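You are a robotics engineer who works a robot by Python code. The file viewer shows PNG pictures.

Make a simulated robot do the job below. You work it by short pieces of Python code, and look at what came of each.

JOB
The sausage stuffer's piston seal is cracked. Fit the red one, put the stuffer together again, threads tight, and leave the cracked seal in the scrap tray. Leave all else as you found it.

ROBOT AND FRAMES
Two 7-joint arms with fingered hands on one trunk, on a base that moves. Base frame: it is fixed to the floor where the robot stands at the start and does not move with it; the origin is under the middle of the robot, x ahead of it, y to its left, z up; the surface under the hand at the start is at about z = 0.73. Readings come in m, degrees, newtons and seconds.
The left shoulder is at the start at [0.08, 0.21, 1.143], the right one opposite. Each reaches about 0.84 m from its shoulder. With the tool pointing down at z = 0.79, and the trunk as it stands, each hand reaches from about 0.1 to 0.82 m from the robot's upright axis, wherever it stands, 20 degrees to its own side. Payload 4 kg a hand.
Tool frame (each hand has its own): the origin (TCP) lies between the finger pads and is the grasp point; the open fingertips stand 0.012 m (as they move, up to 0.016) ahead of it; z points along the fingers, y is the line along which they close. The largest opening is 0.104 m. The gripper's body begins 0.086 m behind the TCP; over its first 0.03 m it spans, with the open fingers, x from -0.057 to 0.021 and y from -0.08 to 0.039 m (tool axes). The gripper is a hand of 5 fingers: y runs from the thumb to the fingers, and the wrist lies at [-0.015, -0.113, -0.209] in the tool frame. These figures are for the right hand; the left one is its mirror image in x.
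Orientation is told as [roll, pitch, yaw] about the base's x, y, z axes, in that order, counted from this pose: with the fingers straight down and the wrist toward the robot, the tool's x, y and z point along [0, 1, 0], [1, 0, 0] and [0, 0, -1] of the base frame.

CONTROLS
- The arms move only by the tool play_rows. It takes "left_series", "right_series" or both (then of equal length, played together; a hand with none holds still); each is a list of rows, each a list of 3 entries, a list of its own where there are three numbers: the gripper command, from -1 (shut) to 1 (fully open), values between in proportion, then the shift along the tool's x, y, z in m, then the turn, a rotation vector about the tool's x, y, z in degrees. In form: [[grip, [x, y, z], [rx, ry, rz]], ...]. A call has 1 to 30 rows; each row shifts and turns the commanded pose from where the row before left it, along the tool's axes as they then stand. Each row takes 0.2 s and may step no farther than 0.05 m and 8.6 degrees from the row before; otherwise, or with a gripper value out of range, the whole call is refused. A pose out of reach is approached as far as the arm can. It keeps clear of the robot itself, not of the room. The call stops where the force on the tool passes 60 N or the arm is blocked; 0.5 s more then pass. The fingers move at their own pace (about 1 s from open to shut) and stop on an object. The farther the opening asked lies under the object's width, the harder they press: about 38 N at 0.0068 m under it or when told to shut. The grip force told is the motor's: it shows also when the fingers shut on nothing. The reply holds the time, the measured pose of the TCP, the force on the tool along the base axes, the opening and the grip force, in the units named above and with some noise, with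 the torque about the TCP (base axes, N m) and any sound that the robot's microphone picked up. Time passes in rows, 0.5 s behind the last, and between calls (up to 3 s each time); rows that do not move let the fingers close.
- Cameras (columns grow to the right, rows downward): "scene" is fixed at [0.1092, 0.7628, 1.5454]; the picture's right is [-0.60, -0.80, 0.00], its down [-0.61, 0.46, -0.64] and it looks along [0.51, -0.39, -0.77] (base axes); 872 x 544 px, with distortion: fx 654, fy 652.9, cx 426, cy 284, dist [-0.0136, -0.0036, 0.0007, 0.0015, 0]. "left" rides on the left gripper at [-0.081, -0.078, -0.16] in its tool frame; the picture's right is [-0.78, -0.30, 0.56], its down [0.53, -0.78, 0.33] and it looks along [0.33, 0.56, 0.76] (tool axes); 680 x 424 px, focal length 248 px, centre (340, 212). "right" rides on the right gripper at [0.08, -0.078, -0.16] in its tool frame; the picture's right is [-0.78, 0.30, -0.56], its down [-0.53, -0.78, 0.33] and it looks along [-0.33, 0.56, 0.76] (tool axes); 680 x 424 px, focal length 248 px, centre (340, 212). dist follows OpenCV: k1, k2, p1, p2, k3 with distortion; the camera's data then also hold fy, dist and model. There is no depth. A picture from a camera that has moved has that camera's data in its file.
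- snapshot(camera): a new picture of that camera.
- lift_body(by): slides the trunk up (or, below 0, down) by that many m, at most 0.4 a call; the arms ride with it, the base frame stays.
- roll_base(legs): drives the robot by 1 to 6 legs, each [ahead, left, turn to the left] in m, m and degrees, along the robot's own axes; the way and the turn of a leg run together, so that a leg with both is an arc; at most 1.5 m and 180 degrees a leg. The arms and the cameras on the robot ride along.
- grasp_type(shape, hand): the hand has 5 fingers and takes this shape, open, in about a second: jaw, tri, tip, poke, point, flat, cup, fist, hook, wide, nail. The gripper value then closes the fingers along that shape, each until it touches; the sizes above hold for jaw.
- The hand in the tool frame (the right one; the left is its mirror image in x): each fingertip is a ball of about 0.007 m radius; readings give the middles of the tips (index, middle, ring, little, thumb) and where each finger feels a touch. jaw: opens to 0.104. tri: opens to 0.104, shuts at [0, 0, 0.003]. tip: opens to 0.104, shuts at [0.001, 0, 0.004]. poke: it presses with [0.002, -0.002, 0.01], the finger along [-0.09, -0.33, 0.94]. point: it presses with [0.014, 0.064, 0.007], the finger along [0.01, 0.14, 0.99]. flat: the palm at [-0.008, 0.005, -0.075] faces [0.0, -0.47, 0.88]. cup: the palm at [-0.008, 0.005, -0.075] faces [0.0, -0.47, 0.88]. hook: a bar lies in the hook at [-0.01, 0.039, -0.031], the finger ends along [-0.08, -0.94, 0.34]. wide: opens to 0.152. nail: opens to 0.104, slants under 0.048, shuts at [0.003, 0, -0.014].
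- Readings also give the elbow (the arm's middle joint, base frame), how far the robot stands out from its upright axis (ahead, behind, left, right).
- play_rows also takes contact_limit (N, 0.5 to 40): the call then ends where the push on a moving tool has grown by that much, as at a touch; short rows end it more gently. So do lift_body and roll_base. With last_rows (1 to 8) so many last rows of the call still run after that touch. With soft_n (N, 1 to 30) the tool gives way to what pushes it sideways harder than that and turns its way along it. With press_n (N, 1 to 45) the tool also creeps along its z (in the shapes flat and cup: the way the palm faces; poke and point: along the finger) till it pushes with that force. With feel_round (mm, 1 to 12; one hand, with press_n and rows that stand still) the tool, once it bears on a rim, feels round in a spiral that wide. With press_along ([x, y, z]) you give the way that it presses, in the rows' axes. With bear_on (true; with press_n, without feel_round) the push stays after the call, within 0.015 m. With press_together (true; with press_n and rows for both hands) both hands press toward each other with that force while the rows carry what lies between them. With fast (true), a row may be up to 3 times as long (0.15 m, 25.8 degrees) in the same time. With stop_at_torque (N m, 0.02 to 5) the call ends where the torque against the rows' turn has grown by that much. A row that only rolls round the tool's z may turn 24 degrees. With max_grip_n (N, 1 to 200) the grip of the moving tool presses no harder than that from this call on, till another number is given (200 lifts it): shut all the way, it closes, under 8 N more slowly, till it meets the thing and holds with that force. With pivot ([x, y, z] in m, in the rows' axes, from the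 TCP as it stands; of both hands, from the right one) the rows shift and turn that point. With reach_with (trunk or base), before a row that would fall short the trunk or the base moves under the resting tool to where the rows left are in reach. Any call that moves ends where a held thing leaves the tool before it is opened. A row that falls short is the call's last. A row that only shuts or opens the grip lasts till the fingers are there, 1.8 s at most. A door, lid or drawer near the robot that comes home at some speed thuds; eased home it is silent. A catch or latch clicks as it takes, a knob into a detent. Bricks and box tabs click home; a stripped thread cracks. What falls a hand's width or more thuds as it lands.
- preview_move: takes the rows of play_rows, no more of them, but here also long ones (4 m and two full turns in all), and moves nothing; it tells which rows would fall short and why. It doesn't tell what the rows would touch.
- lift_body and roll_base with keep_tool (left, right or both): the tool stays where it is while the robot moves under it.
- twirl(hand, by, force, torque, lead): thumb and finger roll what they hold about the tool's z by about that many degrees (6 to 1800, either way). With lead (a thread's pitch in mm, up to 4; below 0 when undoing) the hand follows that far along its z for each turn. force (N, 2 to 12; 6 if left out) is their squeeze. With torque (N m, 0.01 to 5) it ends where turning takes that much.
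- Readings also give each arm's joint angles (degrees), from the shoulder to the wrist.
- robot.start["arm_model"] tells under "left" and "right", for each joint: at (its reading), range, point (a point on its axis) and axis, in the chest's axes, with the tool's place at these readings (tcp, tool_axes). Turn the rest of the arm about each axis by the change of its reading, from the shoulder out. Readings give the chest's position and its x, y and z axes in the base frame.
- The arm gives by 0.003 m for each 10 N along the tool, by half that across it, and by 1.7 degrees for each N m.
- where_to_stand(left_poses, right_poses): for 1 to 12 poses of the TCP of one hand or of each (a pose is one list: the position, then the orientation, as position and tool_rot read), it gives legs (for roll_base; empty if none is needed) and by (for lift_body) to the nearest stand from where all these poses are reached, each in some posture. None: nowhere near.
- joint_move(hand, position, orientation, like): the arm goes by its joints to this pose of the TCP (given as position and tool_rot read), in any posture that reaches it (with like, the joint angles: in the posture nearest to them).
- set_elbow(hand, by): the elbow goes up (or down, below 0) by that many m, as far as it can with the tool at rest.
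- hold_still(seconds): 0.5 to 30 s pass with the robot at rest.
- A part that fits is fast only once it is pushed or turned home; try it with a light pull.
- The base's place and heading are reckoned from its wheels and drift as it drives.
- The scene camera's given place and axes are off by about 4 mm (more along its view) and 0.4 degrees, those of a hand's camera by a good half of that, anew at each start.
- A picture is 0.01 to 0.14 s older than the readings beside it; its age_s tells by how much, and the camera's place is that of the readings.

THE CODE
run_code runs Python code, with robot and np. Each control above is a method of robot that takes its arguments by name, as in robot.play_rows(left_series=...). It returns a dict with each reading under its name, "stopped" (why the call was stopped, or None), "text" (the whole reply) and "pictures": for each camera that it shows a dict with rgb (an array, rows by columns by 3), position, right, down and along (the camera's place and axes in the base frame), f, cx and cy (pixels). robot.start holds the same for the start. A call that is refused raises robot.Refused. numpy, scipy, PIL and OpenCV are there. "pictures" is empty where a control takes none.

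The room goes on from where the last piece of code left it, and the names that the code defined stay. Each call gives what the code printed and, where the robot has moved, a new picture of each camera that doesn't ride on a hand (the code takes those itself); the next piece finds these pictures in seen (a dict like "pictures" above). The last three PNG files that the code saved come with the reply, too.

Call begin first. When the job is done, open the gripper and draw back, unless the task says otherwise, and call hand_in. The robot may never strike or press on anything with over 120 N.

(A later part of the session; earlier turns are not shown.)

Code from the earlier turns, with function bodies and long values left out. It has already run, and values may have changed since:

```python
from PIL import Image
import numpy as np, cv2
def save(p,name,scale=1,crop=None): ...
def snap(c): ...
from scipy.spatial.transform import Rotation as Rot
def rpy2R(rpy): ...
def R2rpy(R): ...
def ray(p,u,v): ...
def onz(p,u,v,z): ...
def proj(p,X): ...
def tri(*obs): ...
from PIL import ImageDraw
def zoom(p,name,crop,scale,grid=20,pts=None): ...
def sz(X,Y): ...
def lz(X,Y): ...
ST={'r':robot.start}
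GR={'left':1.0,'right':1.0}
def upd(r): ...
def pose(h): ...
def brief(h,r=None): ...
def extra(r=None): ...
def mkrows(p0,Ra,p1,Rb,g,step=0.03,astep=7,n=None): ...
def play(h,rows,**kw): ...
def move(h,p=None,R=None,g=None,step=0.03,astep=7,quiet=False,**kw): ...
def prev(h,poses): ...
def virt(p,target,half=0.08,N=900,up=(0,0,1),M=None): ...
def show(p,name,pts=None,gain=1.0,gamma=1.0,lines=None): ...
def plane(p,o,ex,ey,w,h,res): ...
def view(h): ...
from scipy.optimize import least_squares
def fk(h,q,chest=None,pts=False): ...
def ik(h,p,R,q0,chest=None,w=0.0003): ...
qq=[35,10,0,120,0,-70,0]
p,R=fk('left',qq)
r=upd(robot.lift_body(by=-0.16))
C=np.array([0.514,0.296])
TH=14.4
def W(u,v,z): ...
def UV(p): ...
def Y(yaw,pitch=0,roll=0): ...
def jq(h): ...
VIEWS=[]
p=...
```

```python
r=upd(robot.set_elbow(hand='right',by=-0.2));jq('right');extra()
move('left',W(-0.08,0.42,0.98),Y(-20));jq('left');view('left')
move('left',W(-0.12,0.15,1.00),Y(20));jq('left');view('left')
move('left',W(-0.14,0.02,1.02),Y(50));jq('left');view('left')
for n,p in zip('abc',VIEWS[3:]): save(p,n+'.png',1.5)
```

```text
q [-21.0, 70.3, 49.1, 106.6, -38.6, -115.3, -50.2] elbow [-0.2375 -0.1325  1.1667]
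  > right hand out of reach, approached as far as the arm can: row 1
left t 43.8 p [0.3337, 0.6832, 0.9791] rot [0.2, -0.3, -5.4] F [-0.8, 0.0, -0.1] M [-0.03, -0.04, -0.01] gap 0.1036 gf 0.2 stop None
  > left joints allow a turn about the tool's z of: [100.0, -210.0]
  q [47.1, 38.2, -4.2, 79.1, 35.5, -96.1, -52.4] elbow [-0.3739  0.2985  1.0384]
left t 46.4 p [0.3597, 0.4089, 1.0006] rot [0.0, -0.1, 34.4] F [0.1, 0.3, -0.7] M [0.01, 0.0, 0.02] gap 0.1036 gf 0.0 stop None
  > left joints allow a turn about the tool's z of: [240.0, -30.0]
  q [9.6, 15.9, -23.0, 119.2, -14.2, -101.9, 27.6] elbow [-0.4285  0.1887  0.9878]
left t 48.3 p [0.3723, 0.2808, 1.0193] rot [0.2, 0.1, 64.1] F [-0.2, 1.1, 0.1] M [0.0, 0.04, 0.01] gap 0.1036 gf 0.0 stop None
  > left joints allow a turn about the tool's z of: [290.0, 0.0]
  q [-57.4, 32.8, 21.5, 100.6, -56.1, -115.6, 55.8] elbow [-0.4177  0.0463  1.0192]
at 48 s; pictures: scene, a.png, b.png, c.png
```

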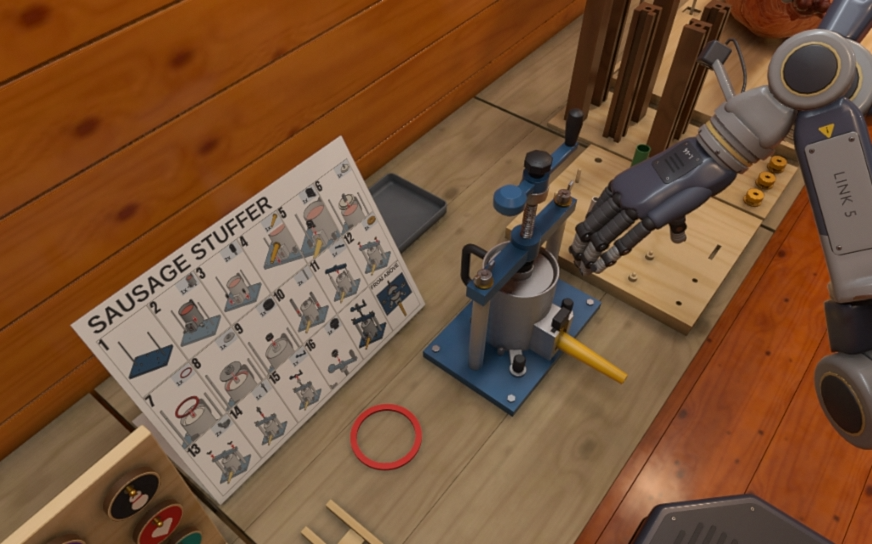

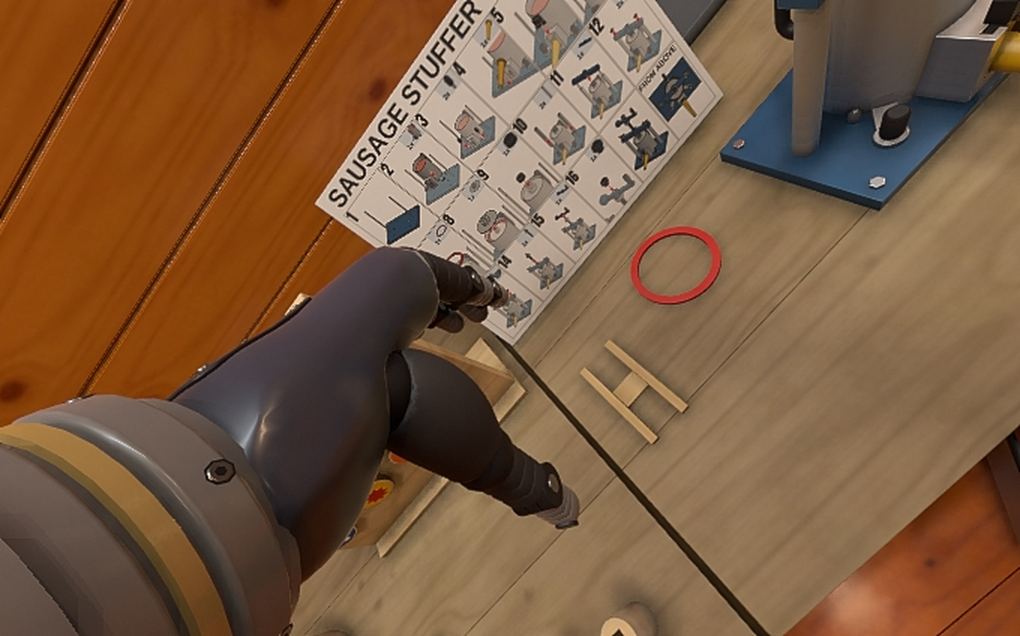

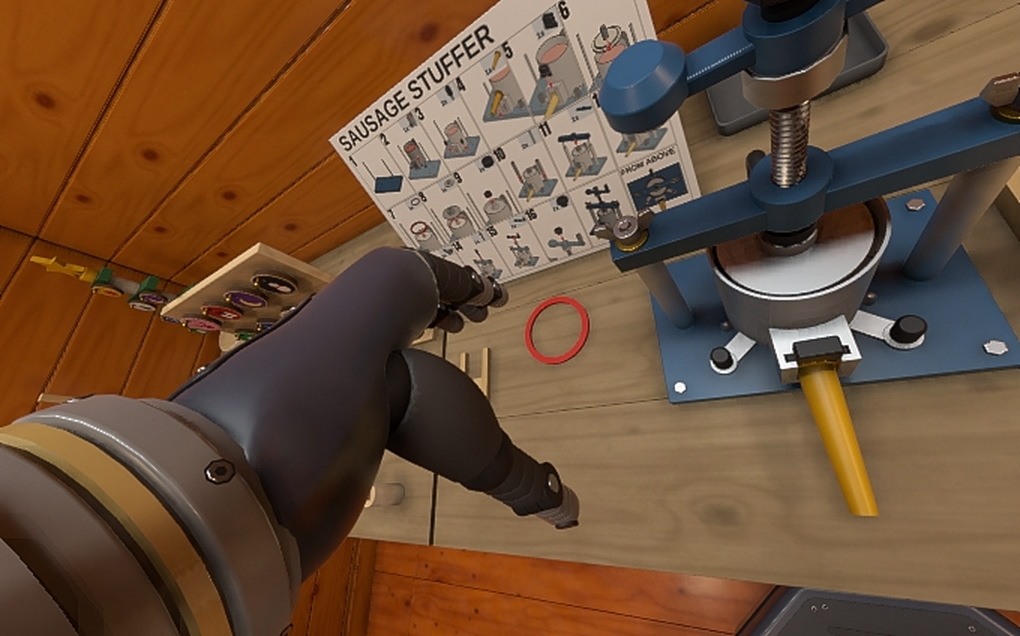

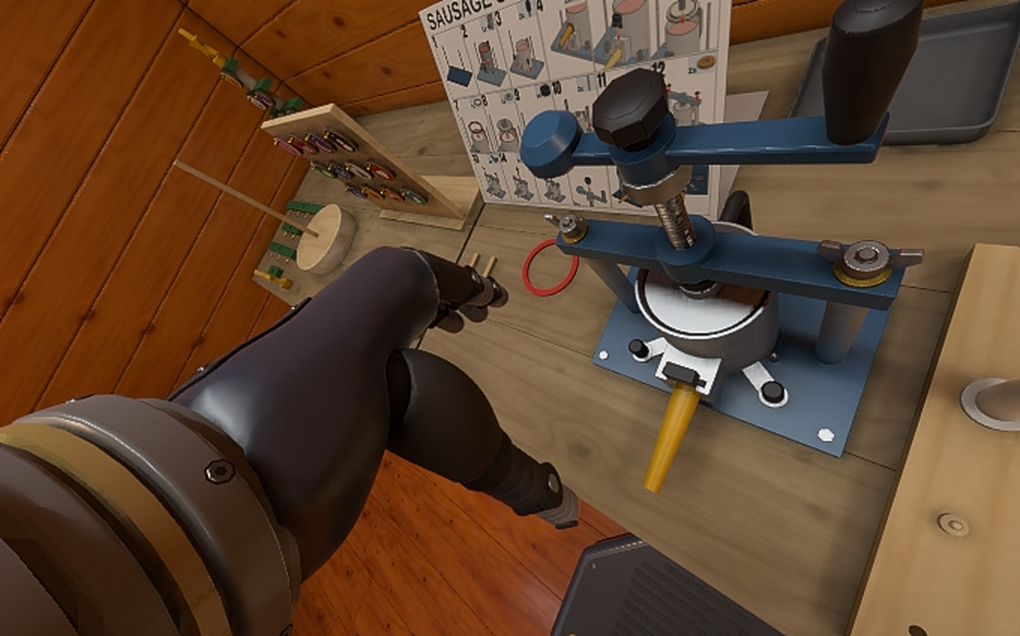

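```python
move('left',W(-0.12,0.25,1.03),Y(0));jq('left')
move('right',W(-0.06,-0.20,1.02),Y(0));jq('right');view('right')
r=upd(robot.set_elbow(hand='right',by=-0.15));jq('right')
move('right',W(-0.03,-0.19,1.02),Y(50));jq('right');view('right')
move('right',W(0.02,-0.19,1.02),Y(85));jq('right');view('right')
move('right',W(-0.12,-0.15,1.02),Y(-15));jq('right');view('right')
move('right',W(-0.14,-0.04,1.02),Y(-35));jq('right');view('right')
def montage(ims,name,cols=2):
    h=max(i.shape[0] for i in ims);w=max(i.shape[1] for i in ims);rows=(len(ims)+cols-1)//cols
    M=np.zeros((rows*h,cols*w,3),np.uint8)
    for k,i in enumerate(ims): M[k//cols*h:k//cols*h+i.shape[0],k%cols*w:k%cols*w+i.shape[1]]=i
    Image.fromarray(M).save(name)
montage([p['rgb'] for p in VIEWS[6:]],'a.png')
```

```text
left t 51.0 p [0.3363, 0.5084, 1.0298] rot [0.1, 0.0, 14.4] F [0.2, -0.1, 0.1] M [0.02, -0.01, 0.0] gap 0.1036 gf 0.2 stop None
  > left joints allow a turn about the tool's z of: [20.0, -220.0]
  q [-20.3, 30.4, 48.4, 118.1, -4.7, -105.5, -33.1] elbow [-0.3647  0.1097  1.0162]
right t 52.8 p [0.5045, 0.0879, 1.0199] rot [-0.2, 0.0, 14.4] F [-0.9, -0.1, 0.2] M [0.01, 0.0, 0.0] gap 0.1035 gf 0.0 stop None
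  > right joints allow a turn about the tool's z of: [180.0, -60.0]
  q [-57.5, 52.4, 72.2, 107.9, -34.9, -83.8, -33.2] elbow [-0.3843 -0.0402  1.0954]
  q [-15.1, 27.0, 10.9, 107.9, -7.3, -97.1, 0.3] elbow [-0.3798 -0.215   1.0063]
right t 56.7 p [0.5333, 0.1048, 1.0196] rot [0.0, 0.0, 64.8] F [0.8, -0.2, -0.2] M [-0.01, -0.01, 0.0] gap 0.1035 gf 0.0 stop None
  > right joints allow a turn about the tool's z of: [220.0, -140.0]
  q [-2.5, 38.8, 11.3, 87.8, 24.5, -103.7, -47.6] elbow [-0.3171 -0.2397  1.0393]
right t 58.8 p [0.5835, 0.1178, 1.0189] rot [0.0, 0.0, 99.0] F [-0.2, -0.6, 0.1] M [-0.01, 0.01, -0.03] gap 0.1035 gf 0.2 stop None
  > right joints allow a turn about the tool's z of: [210.0, -40.0]
  q [3.4, 57.7, 5.8, 52.9, 34.0, -107.8, -79.9] elbow [-0.2496 -0.2643  1.1043]
right t 62.3 p [0.4319, 0.1208, 1.02] rot [0.2, -0.4, -0.4] F [0.6, 0.2, -0.9] M [0.03, -0.02, 0.02] gap 0.1035 gf 0.0 stop None
  > right joints allow a turn about the tool's z of: [180.0, -240.0]
  q [-26.2, 20.5, 2.1, 116.6, -23.8, -104.6, 26.0] elbow [-0.4172 -0.2078  0.9954]
right t 64.0 p [0.3893, 0.2232, 1.0193] rot [-0.3, 0.1, -20.8] F [0.4, -0.1, 0.3] M [-0.03, -0.02, 0.01] gap 0.1035 gf 0.1 stop None
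  > right joints allow a turn about the tool's z of: [130.0, -270.0]
  q [-49.6, 32.8, 4.1, 97.7, -43.9, -115.7, 55.9] elbow [-0.4003 -0.1372  1.0217]
at 64 s; pictures: scene, a.png
```

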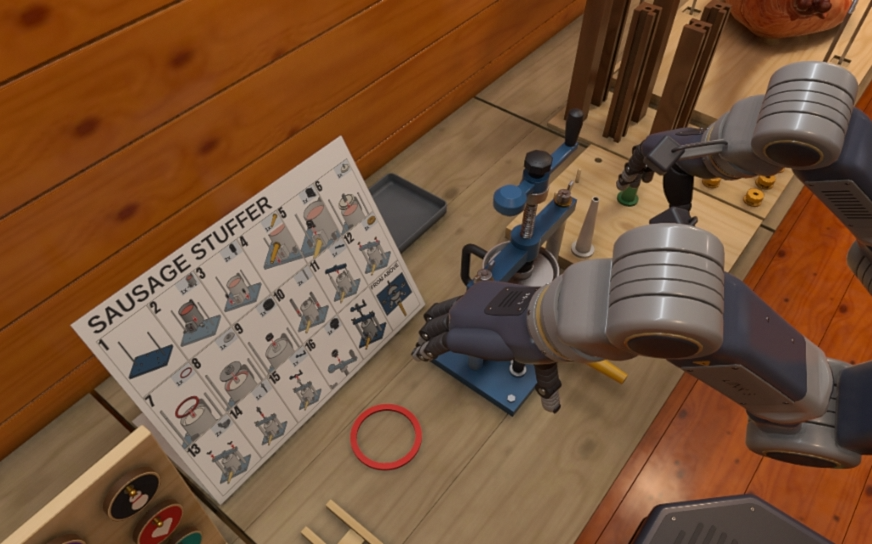

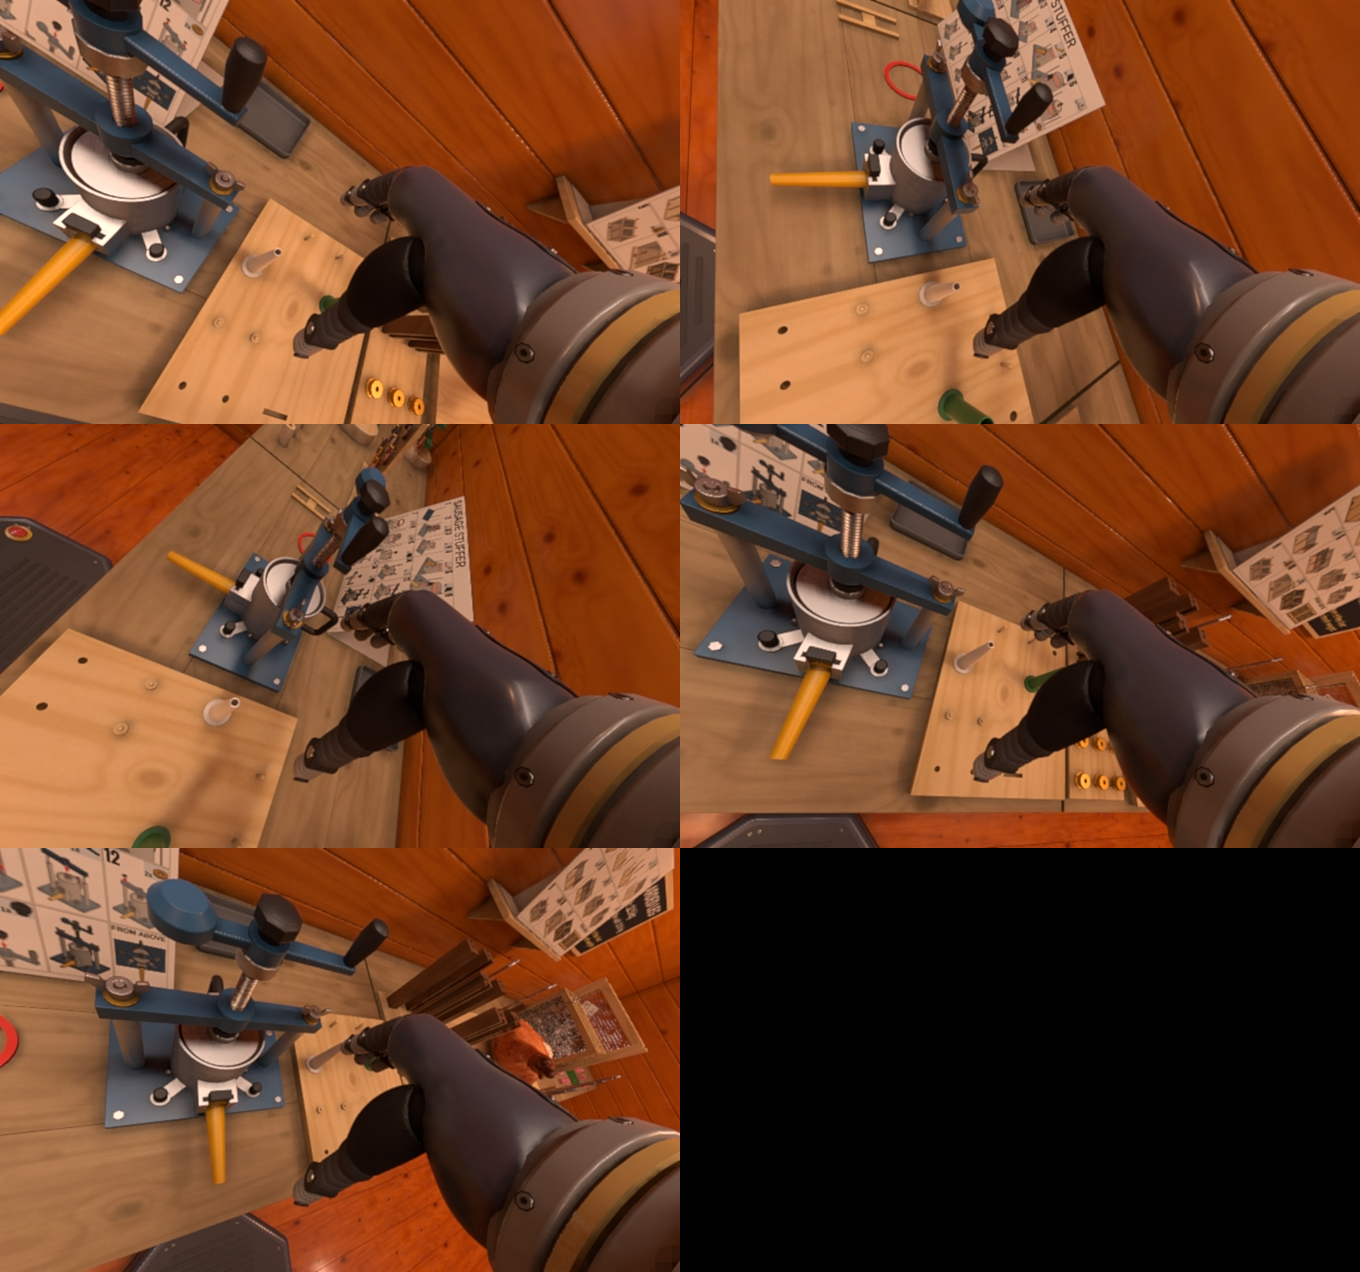

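```python
def UVd():
    c,s=np.cos(np.radians(TH)),np.sin(np.radians(TH));return np.array([c,s,0]),np.array([-s,c,0])
def top(p,X,half=0.015,res=0.00025):
    U_,V_=UVd()
    return plane(p,np.array(X)+half*U_+half*V_,-V_,-U_,2*half+1e-9,2*half+1e-9,res)
def infov(p,X,m=4):
    d=np.array(X)-p['position']
    if d@p['along']<0.02: return False
    u,v=proj(p,X)[0];return m<u<p['rgb'].shape[1]-m and m<v<p['rgb'].shape[0]-m
FE={'FL':W(-0.075,0.112,0.736),'FR':W(-0.075,-0.112,0.736),'BL':W(0.075,0.112,0.736),'BR':W(0.075,-0.112,0.736),
'H1':np.array([0.377,0.068,0.75]),'H2':np.array([0.391,0.010,0.75]),'WL':W(0,0.095,0.935),'WR':W(0,-0.095,0.935),'NZ':np.array([0.5544,0.1021,0.8555])}
def patches(FE,VS,name,half=0.015,res=0.00025):
    ims=[]
    for k in FE:
        for p in VS:
            im=top(p,FE[k],half,res).copy();n=im.shape[0]
            if not infov(p,FE[k]): im[:]=0
            im[n//2,::6]=(0,255,0);im[::6,n//2]=(0,255,0);im[0]=255;im[:,0]=255
            ims.append(im)
    montage(ims,name,len(VS))
patches(FE,VIEWS,'a.png')
```

```text
at 64 s; pictures: a.png
```

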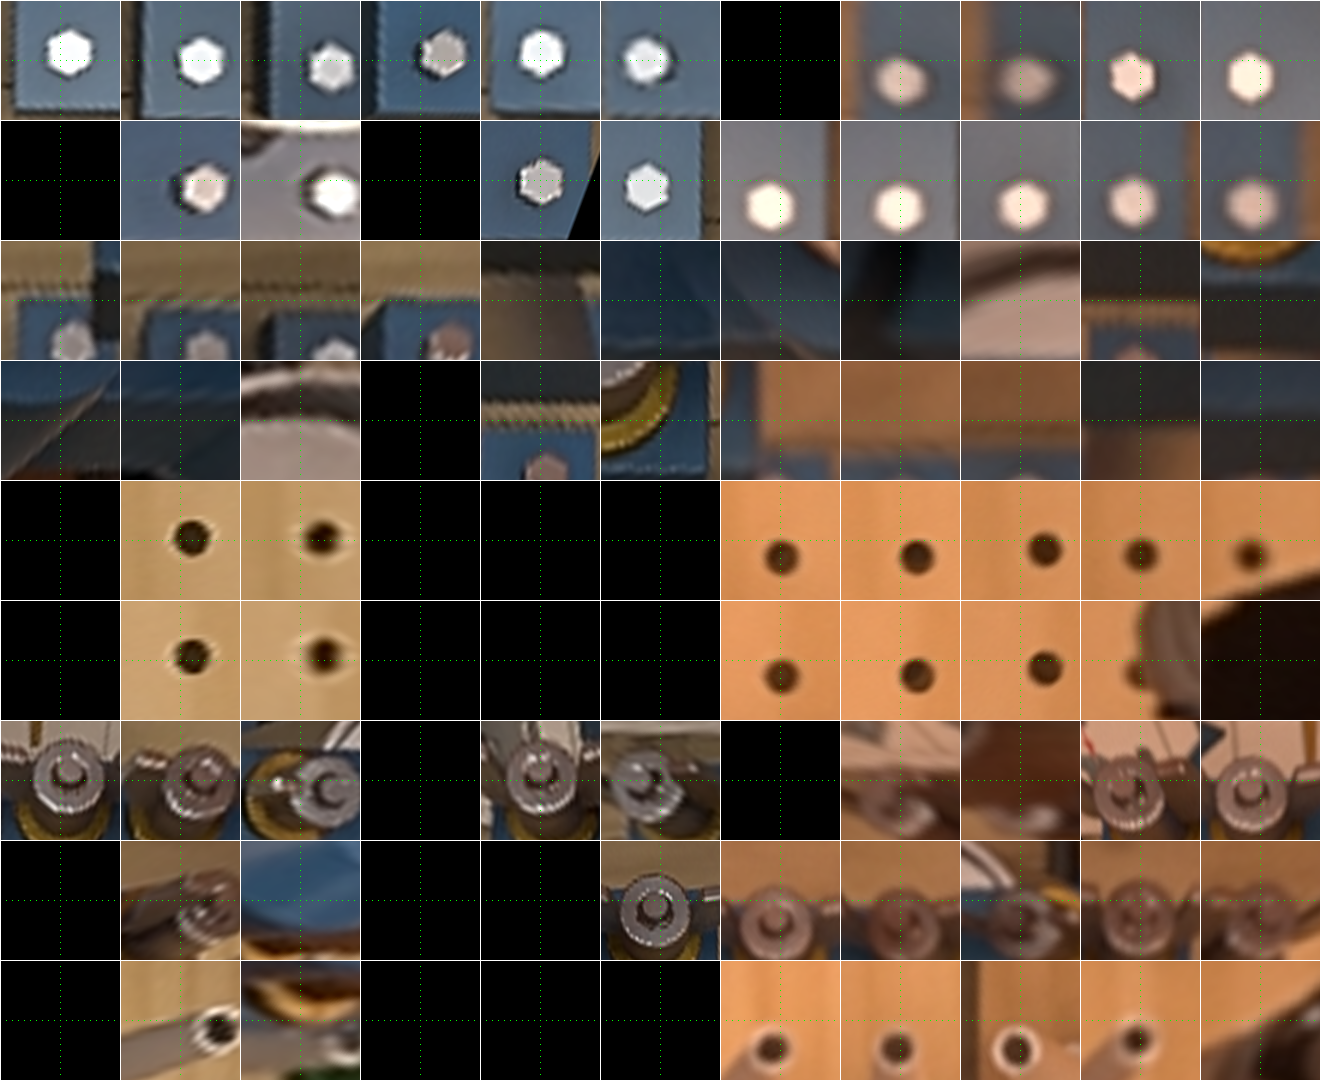

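```python
raw={'FL':{0:(69,53),1:(201,61),2:(332,69),3:(444,53),4:(542,54),5:(646,59),7:(900,81),8:(1026,80),9:(1133,76),10:(1251,77)},
'FR':{1:(204,189),2:(334,194),4:(541,182),5:(648,188),6:(770,207),7:(898,208),8:(1024,205),9:(1133,202),10:(1252,205)},
'BL':{0:(73,340),1:(206,349),2:(336,357),3:(449,340)},
'H1':{1:(192,538),2:(322,538),6:(782,557),7:(917,557),8:(1045,550),9:(1141,555),10:(1251,555)},
'H2':{1:(192,656),2:(324,656),6:(782,676),7:(917,676),8:(1045,668)},
'WL':{0:(69,776),1:(200,783),2:(329,789),4:(541,777),5:(647,786),9:(1129,793),10:(1251,793)},
'WR':{1:(213,910),5:(655,910),6:(777,928),7:(904,926),9:(1140,920)},
'NZ':{1:(221,1030),6:(772,1048),7:(896,1049),8:(1016,1050),9:(1137,1039)}}
U_,V_=UVd();OBS=[]
for k in raw:
    row=list(FE).index(k)
    for j,(x,y) in raw[k].items():
        X=FE[k]-V_*(x-120*j-60)*0.00025-U_*(y-120*row-60)*0.00025
        OBS.append((k,j,proj(VIEWS[j],X)[0]))
def corr(p,c):
    M=np.stack([p['right'],p['down'],p['along']],1)
    Uu,_,Vt=np.linalg.svd(M);M=Uu@Vt
    q=dict(p);q['position']=p['position']+M@c[:3];M2=M@Rot.from_rotvec(c[3:6]).as_matrix()
    q['right'],q['down'],q['along']=M2.T
    if len(c)>6: q['cx']=p['cx']+c[6];q['cy']=p['cy']+c[6]
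    return q
keys=list(raw)
def ba(sp=0.0003,sr=0.1,armoff=0.0001):
    nv=len(VIEWS)
    def unpack(x):
        return x[:6]*1e-3,x[6:12]*1e-3,x[12:15]*1e-3,x[15:15+3*len(keys)].reshape(-1,3)*1e-3,x[15+3*len(keys):].reshape(nv,6)*1e-3
    def f(x):
        cl,cr,off,P,dv=unpack(x);cams=[]
        for j,p in enumerate(VIEWS):
            q=corr(p,np.r_[(cl if p['hand']=='left' else cr)+dv[j],-0.5])
            if p['hand']=='right': q['position']=q['position']+off
            cams.append(q)
        res=[(proj(cams[j],FE[k]+P[keys.index(k)])[0]-uv)/0.3 for k,j,uv in OBS]
        return np.r_[np.ravel(res),cl[:3]/0.003,cr[:3]/0.003,cl[3:]/0.006,cr[3:]/0.006,off/armoff,(dv[:,:3]/sp).ravel(),(dv[:,3:]/np.radians(sr)).ravel()]
    s=least_squares(f,np.zeros(15+3*len(keys)+6*nv))
    cl,cr,off,P,dv=unpack(s.x)
    print('cost',s.cost*2,'n',2*len(OBS),'rms px',np.sqrt(np.mean(s.fun[:2*len(OBS)]**2))*0.3)
    print('L',cl*1e3,'R',cr*1e3,'off',off*1e3);print('dv rms',dv.std(0)*1e3)
    for i,k in enumerate(keys): print(k,UV(FE[k]+P[i]))
    return cl,cr,off,P,dv
o1=ba();o2=ba(armoff=0.003)
```

```text
cost 22.582941650777865 n 104 rms px 0.10604642643459587
L [ 0.004   0.7508 -2.0397 -0.7343  0.3991  0.9248] R [ 1.4979 -1.7576  3.4684  2.0842 -0.8591  0.4626] off [-0.0053 -0.0058 -0.0015]
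dv rms [0.0872 0.0509 0.0667 0.6412 0.8438 0.5497]
FL [-0.0774  0.1097  0.7414]
FR [-0.0792 -0.1113  0.7422]
BL [0.0587 0.1088 0.7419]
H1 [-0.19   -0.189   0.7489]
H2 [-0.1904 -0.2487  0.749 ]
WL [-0.0036  0.0931  0.9387]
WR [-0.0059 -0.0962  0.9395]
NZ [-0.0162 -0.195   0.8643]
cost 22.04202829308366 n 104 rms px 0.10487277860943114
L [ 0.2958  1.0983 -1.7836 -0.3247  0.5972  1.6013] R [ 1.5729 -2.0302  3.0524  1.5242 -0.5444  1.0146] off [-0.3157 -0.4262 -0.8805]
dv rms [0.0849 0.0531 0.0567 0.6294 0.8223 0.5934]
FL [-0.0775  0.1096  0.7406]
FR [-0.0795 -0.1116  0.7413]
BL [0.0587 0.1087 0.7411]
H1 [-0.1905 -0.1892  0.7481]
H2 [-0.191  -0.2489  0.7482]
WL [-0.0037  0.093   0.938 ]
WR [-0.0062 -0.0965  0.9388]
NZ [-0.0166 -0.1953  0.8636]
at 64 s; pictures: none, as the robot has not moved
```

```python
CAL={'left':np.r_[(o1[0]+o2[0])/2,-0.5],'right':np.r_[(o1[1]+o2[1])/2,-0.5]}
C=W(-0.0049,-0.0016,0)[:2];TH=13.85;print(C)
VC=[corr(p,CAL[p['hand']]) for p in VIEWS]
def cam(h):
    r=robot.snapshot(camera=h);p=dict(r['pictures'][h]);p['hand']=h
    return corr(p,CAL[h]) if h in CAL else p
def elev(p,name,u=0,v0=0.13,v1=-0.13,z0=0.85,z1=1.11,res=0.0002,gamma=0.7,tick=0.01,ax='v'):
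    U_,V_=UVd()
    if ax=='v': im=plane(p,W(u,v0,z1),-V_,[0,0,-1],v0-v1,z1-z0,res)
    else: im=plane(p,W(v0,u,z1),-U_,[0,0,-1],v0-v1,z1-z0,res)
    im=Image.fromarray((255*(im/255.)**gamma).astype(np.uint8));d=ImageDraw.Draw(im)
    for z in np.arange(np.ceil(z0/tick)*tick,z1,tick):
        y=(z1-z)/res;d.text((0,y-5),'%.3f'%z,fill=(255,255,0))
        for v in np.arange(np.ceil(v1/tick)*tick,v0,tick):
            x=(v0-v)/res;d.point([(x,y),(x+1,y),(x-1,y),(x,y+1),(x,y-1)],fill=(0,255,0))
    for v in np.arange(np.ceil(v1/tick)*tick,v0,tick): d.text(((v0-v)/res-8,0),'%d'%round(v*1000),fill=(255,255,0))
    if name: im.save(name)
    return np.array(im)
move('right',W(-0.10,-0.25,1.03),Y(0));jq('right')
move('left',W(-0.07,0.13,0.97),Y(0,-40));jq('left')
E1=cam('left');print(UV(E1['position']))
elev(E1,'a.png');save(E1,'b.png',1.5)
```

```text
[0.5097 0.2932]
right t 66.1 p [0.4723, 0.0261, 1.0308] rot [0.0, 0.1, 14.0] F [0.4, 0.4, -0.4] M [-0.02, 0.02, -0.01] gap 0.1035 gf 0.0 stop None
  > right joints allow a turn about the tool's z of: [200.0, -210.0]
  q [-16.0, 23.4, 22.8, 118.4, -4.2, -103.2, -10.1] elbow [-0.3873 -0.2129  1.0018]
left t 68.0 p [0.4109, 0.4032, 0.9689] rot [-0.2, -39.8, 14.1] F [0.2, 0.0, 0.1] M [0.0, 0.01, 0.0] gap 0.1036 gf 0.0 stop None
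  > left joints allow a turn about the tool's z of: [60.0, -300.0]
  q [-37.5, -17.3, 23.2, 112.8, -31.5, -25.1, 39.4] elbow [-0.5799  0.2263  1.0032]
[-0.2338  0.0505  1.042 ]
at 68 s; pictures: scene, a.png, b.png
```

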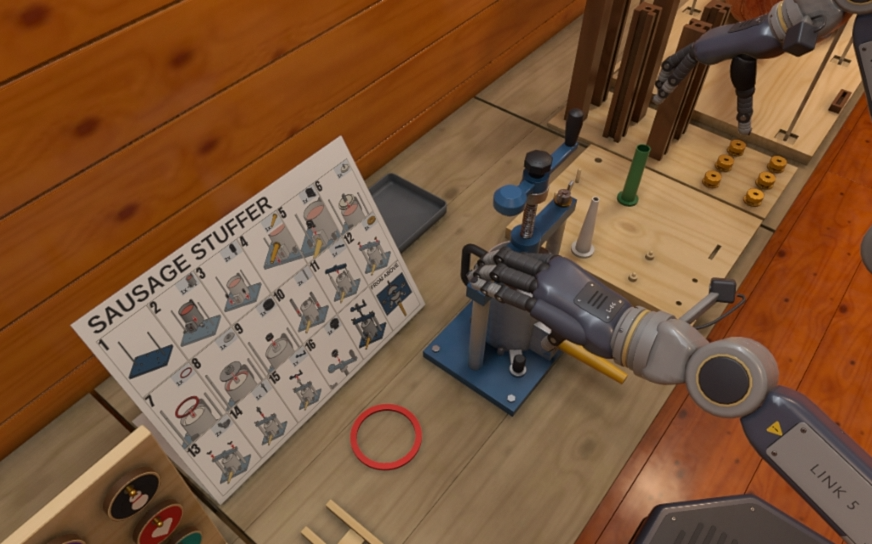

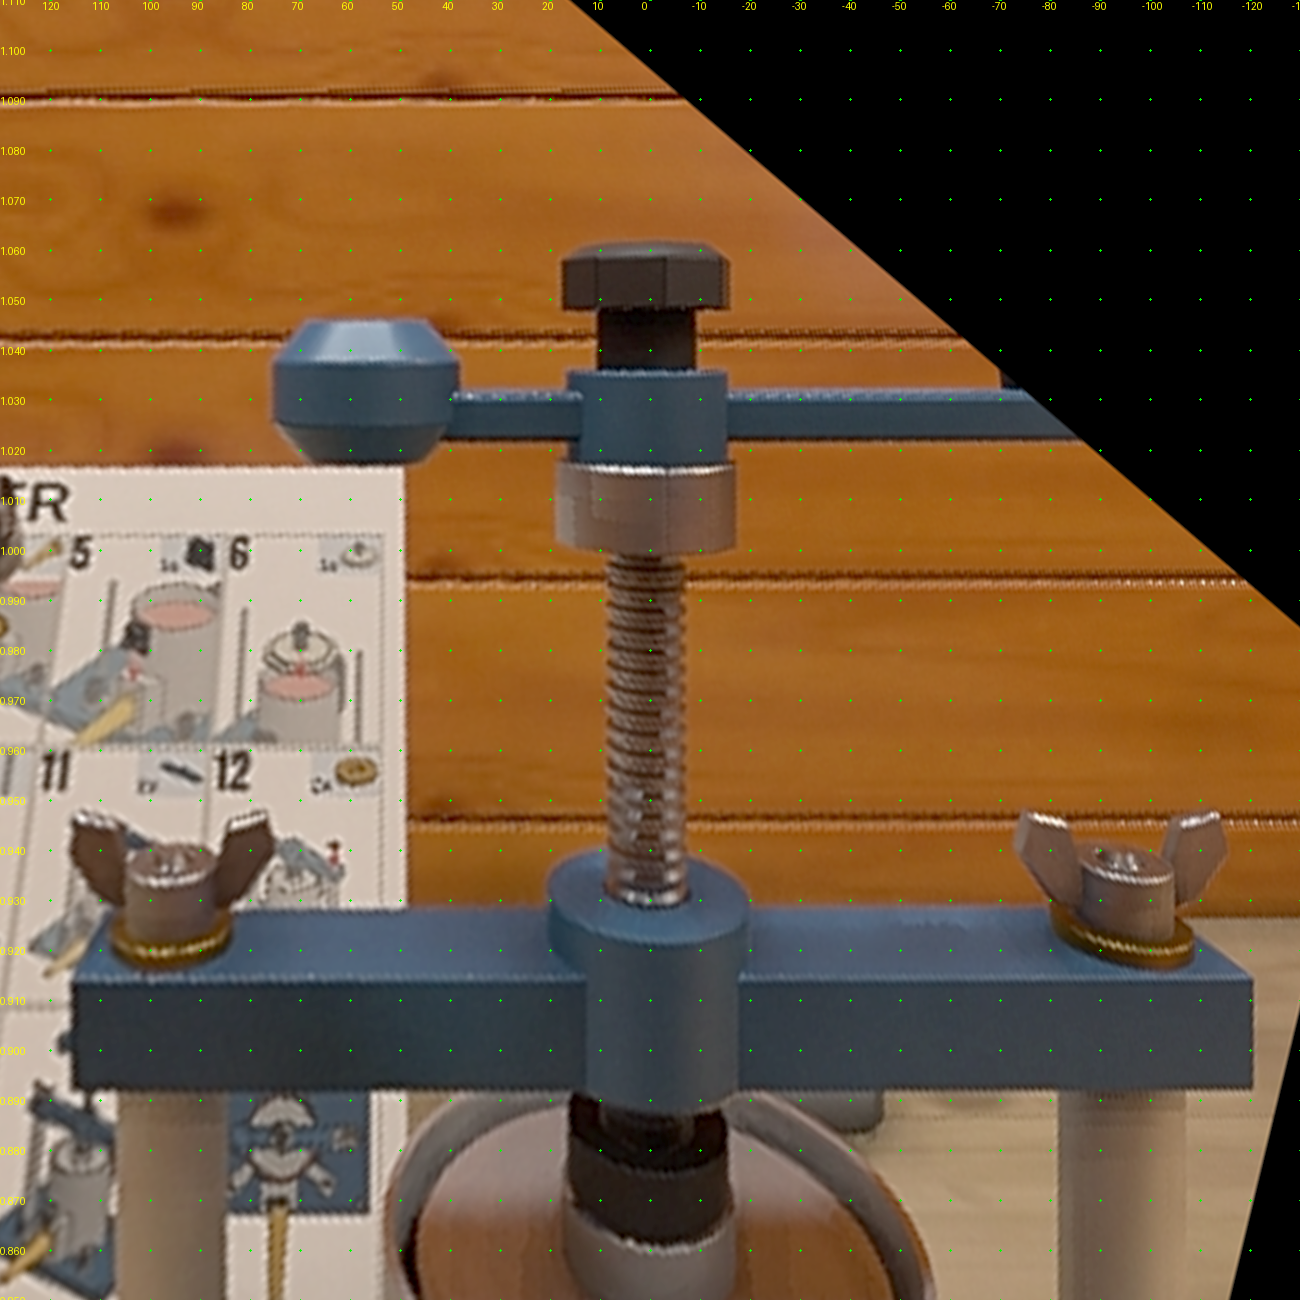

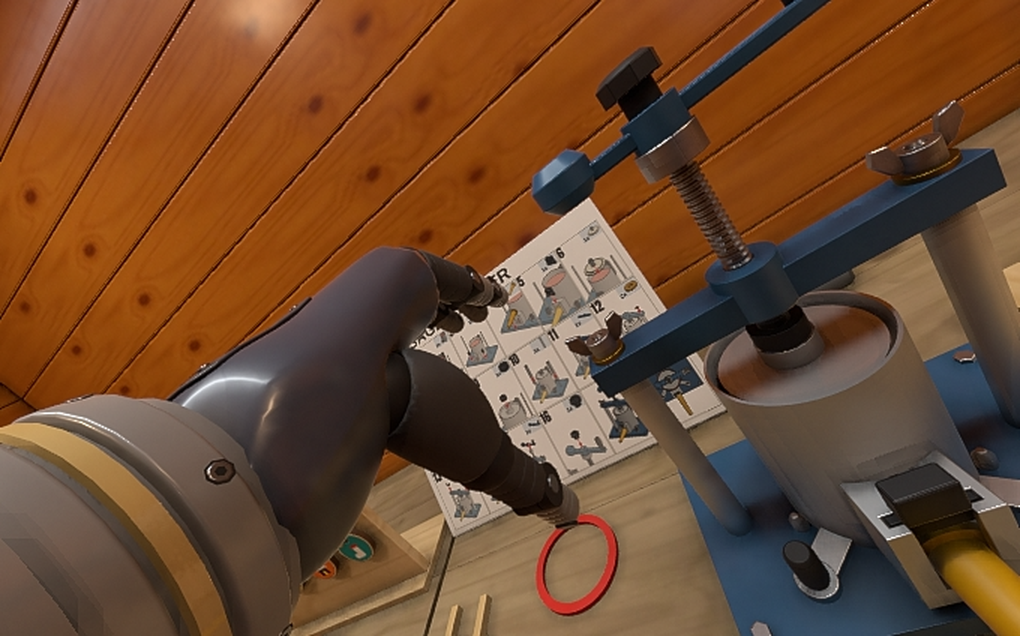

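```python
move('left',W(-0.04,0.24,1.03),Y(-10));jq('left')
def setg(h,g,**kw):
    r=play(h,[[float(g),[0,0,0],[0,0,0]]],**kw);return r
def tips(h): print('  tips',ST['r'][h+'_fingertips'],'gap',ST['r'][h+'_finger_gap'])
ims=[]
for sh in ('tip','nail','tri'):
    upd(robot.grasp_type(shape=sh,hand='left'));print(sh);tips('left')
    for g in (0,-0.4,-0.7,-1):
        setg('left',g);print(g,end='');tips('left')
        if g in(-0.4,-1): ims.append(np.array(Image.fromarray(cam('left')['rgb']).crop((200,130,440,400)).resize((480,540),Image.BICUBIC)))
montage([ims[i] for i in (0,2,4,1,3,5)],'a.png',3)
```

```text
left t 69.7 p [0.4111, 0.5166, 1.0307] rot [0.0, -0.1, 3.7] F [-0.2, 0.0, -0.2] M [0.0, -0.01, 0.03] gap 0.1037 gf 0.1 stop None
  > left joints allow a turn about the tool's z of: [170.0, -200.0]
  q [-18.7, 43.1, 49.1, 100.9, -8.1, -101.0, -44.3] elbow [-0.308   0.0923  1.0575]
tip
  tips [[-0.0001, 0.0576, 0.0026], [0.0086, -0.0042, -0.0447], [0.0245, -0.0067, -0.0529], [0.0369, -0.0088, -0.056], [-0.0003, -0.0586, 0.0015]] gap 0.098
0  tips [[-0.0002, 0.0313, 0.0041], [0.0092, -0.0044, -0.0473], [0.0251, -0.0069, -0.0564], [0.0366, -0.0078, -0.0619], [0.0003, -0.0347, 0.0027]] gap 0.0519
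-0.4  tips [[-0.0005, 0.0222, 0.0047], [0.0092, -0.0044, -0.0473], [0.025, -0.0068, -0.0548], [0.0366, -0.0093, -0.062], [0.0006, -0.0233, 0.0029]] gap 0.0283
-0.7  tips [[-0.0007, 0.0112, 0.0034], [0.009, -0.0038, -0.0479], [0.0253, -0.0069, -0.0561], [0.0369, -0.0093, -0.0618], [-0.0001, -0.0103, 0.0024]] gap 0.0137
-1  tips [[-0.0023, 0.0022, 0.0033], [0.0089, -0.0047, -0.0491], [0.0252, -0.0072, -0.0571], [0.0361, -0.0082, -0.0646], [0.0, -0.0046, 0.0016]] gap 0.0002
nail
  tips [[0.0, 0.0519, 0.0043], [0.0088, -0.0025, -0.0487], [0.0252, -0.0072, -0.0571], [0.0366, -0.0079, -0.0632], [0.0012, -0.0544, 0.0036]] gap 0.0958
0  tips [[-0.0028, 0.0183, -0.0129], [0.0089, -0.0039, -0.0511], [0.0242, -0.0072, -0.0594], [0.0367, -0.0078, -0.0647], [-0.0021, -0.0192, -0.0118]] gap 0.0371
-0.4  tips [[-0.0022, 0.0228, -0.0141], [0.0088, -0.0046, -0.0478], [0.0257, -0.0068, -0.0549], [0.0363, -0.0083, -0.0619], [-0.0022, -0.0227, -0.0152]] gap 0.0301
-0.7  tips [[-0.0036, 0.0109, -0.0153], [0.0091, -0.0038, -0.0475], [0.0248, -0.0069, -0.056], [0.0362, -0.0077, -0.0628], [-0.0037, -0.0131, -0.017]] gap 0.0136
-1  tips [[-0.0035, 0.0043, -0.0142], [0.009, -0.0045, -0.0471], [0.0248, -0.0069, -0.056], [0.0361, -0.0084, -0.0616], [-0.0034, -0.0066, -0.0148]] gap 0.0
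tri
  tips [[-0.0077, 0.0569, 0.0042], [0.0082, 0.0548, 0.0043], [0.0248, -0.0069, -0.056], [0.0361, -0.0084, -0.0616], [0.0015, -0.0567, 0.0025]] gap 0.0955
0  tips [[-0.009, 0.0336, 0.004], [0.0086, 0.0333, 0.0033], [0.0248, -0.0069, -0.056], [0.0361, -0.0084, -0.0616], [0.0002, -0.0338, 0.003]] gap 0.0515
-0.4  tips [[-0.0098, 0.0222, 0.005], [0.0091, 0.0233, 0.0036], [0.0247, -0.0069, -0.0553], [0.0361, -0.0084, -0.0616], [0.0003, -0.0232, 0.0039]] gap 0.0297
-0.7  tips [[-0.0091, 0.0154, 0.0038], [0.0092, 0.0153, 0.0044], [0.0247, -0.0069, -0.0553], [0.0361, -0.0084, -0.0616], [-0.0003, -0.0147, 0.0035]] gap 0.0141
-1  tips [[-0.0078, 0.0016, 0.0044], [0.0095, 0.0011, 0.003], [0.0234, -0.0061, -0.058], [0.0357, -0.0079, -0.0642], [0.0, -0.0017, 0.0017]] gap 0.0001
at 88 s; pictures: scene, a.png
```

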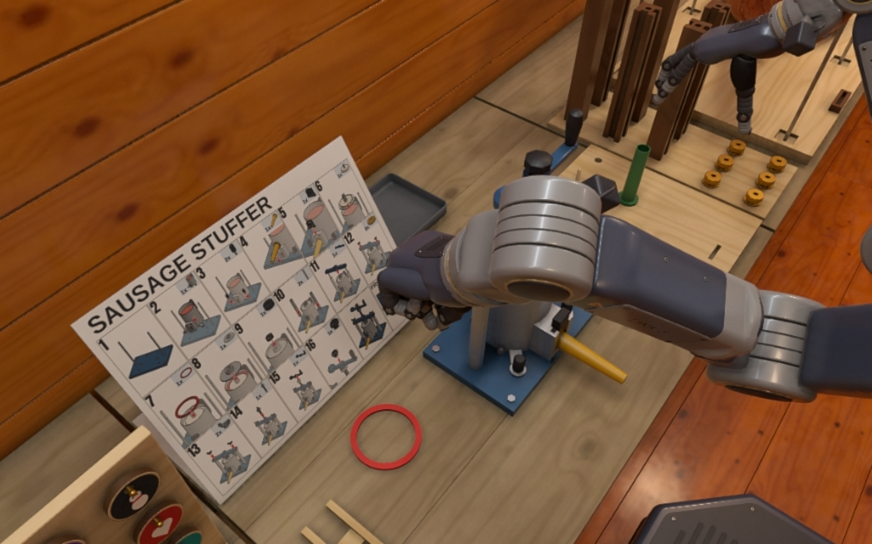

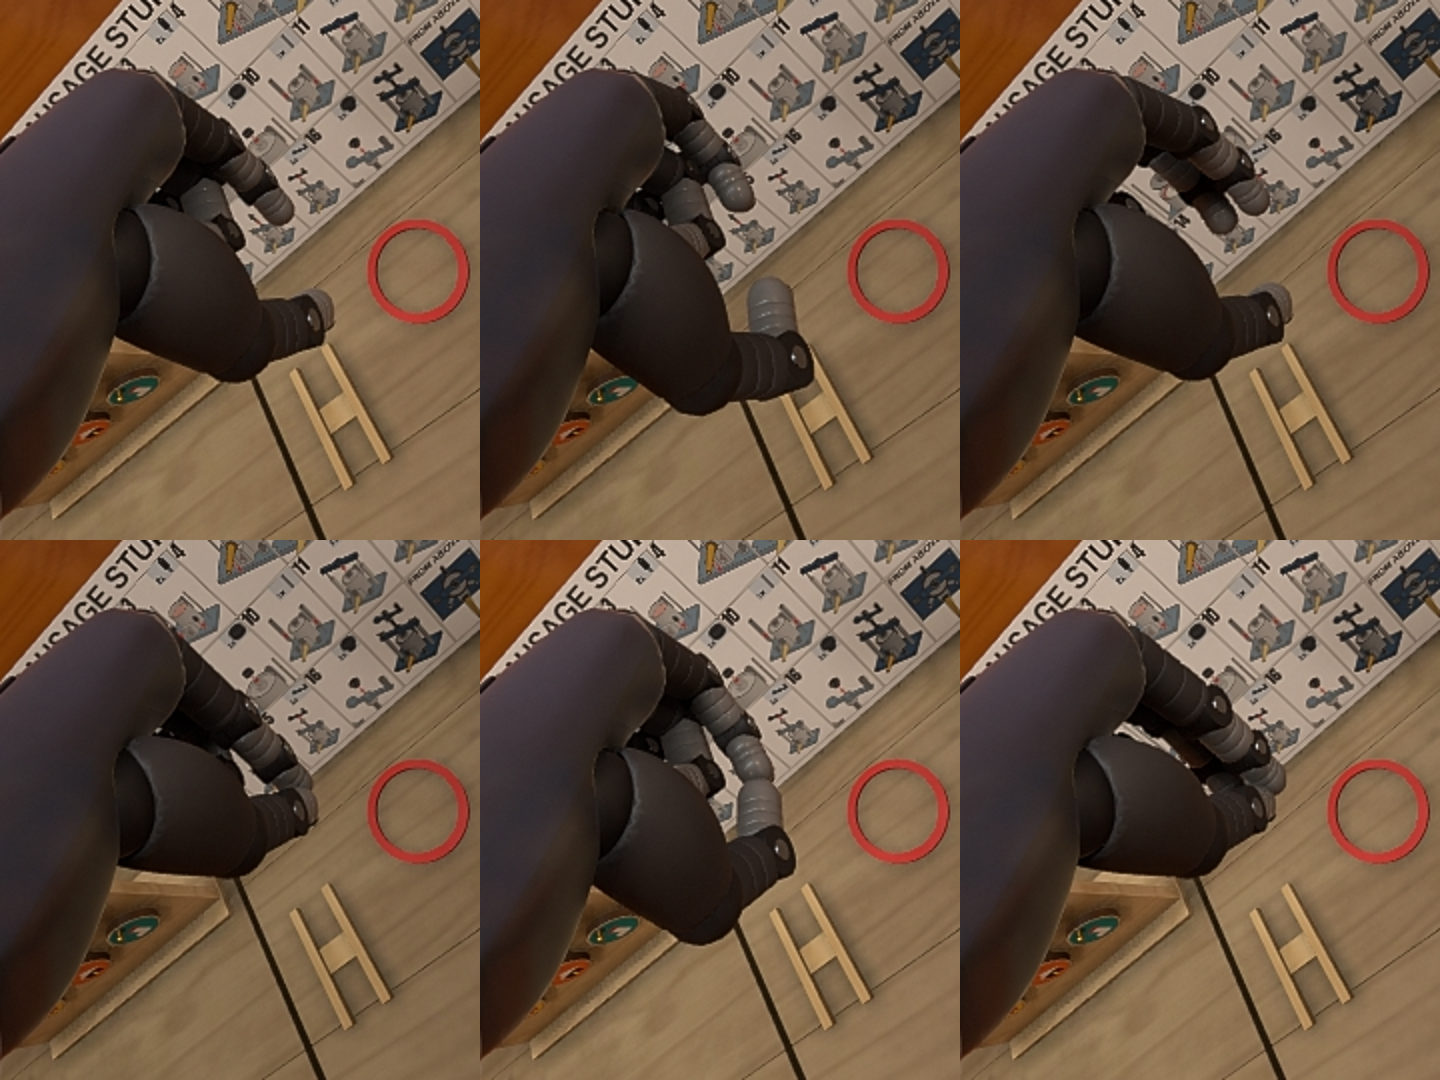

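```python
upd(robot.grasp_type(shape='tip',hand='left'));GR['left']=1
upd(robot.grasp_type(shape='tip',hand='right'));GR['right']=1
def G(gap): return gap/0.052-1
a=elev(VC[5],None,v0=-0.03,v1=-0.13,z0=1.0,z1=1.12);b=elev(VC[9],None,v0=-0.03,v1=-0.13,z0=1.0,z1=1.12);c=elev(VC[7],None,u=-0.078,v0=0.05,v1=-0.05,z0=1.0,z1=1.12,ax='u')
montage([a,b,c],'a.png',3)
move('right',W(-0.08,-0.22,1.14),Y(-10),g=G(0.05))
move('right',W(0,-0.078,1.14),Y(-30));jq('right')
save(cam('right'),'b.png',2)
```

```text
right t 91.3 p [0.4848, 0.0592, 1.1428] rot [0.3, 0.1, 4.2] F [1.3, -0.8, 0.4] M [0.03, -0.01, -0.02] gap 0.0462 gf 0.0 stop None
  > right joints allow a turn about the tool's z of: [140.0, -110.0]
right t 93.1 p [0.5284, 0.2184, 1.1387] rot [-0.1, -0.1, -16.5] F [0.5, 0.0, 0.7] M [0.02, -0.02, 0.01] gap 0.0478 gf 0.0 stop None
  > right joints allow a turn about the tool's z of: [70.0, -100.0]
  q [-49.4, 64.6, 31.8, 78.6, -60.9, -99.6, 26.6] elbow [-0.3201 -0.042   1.1397]
at 93 s; pictures: scene, a.png, b.png
```

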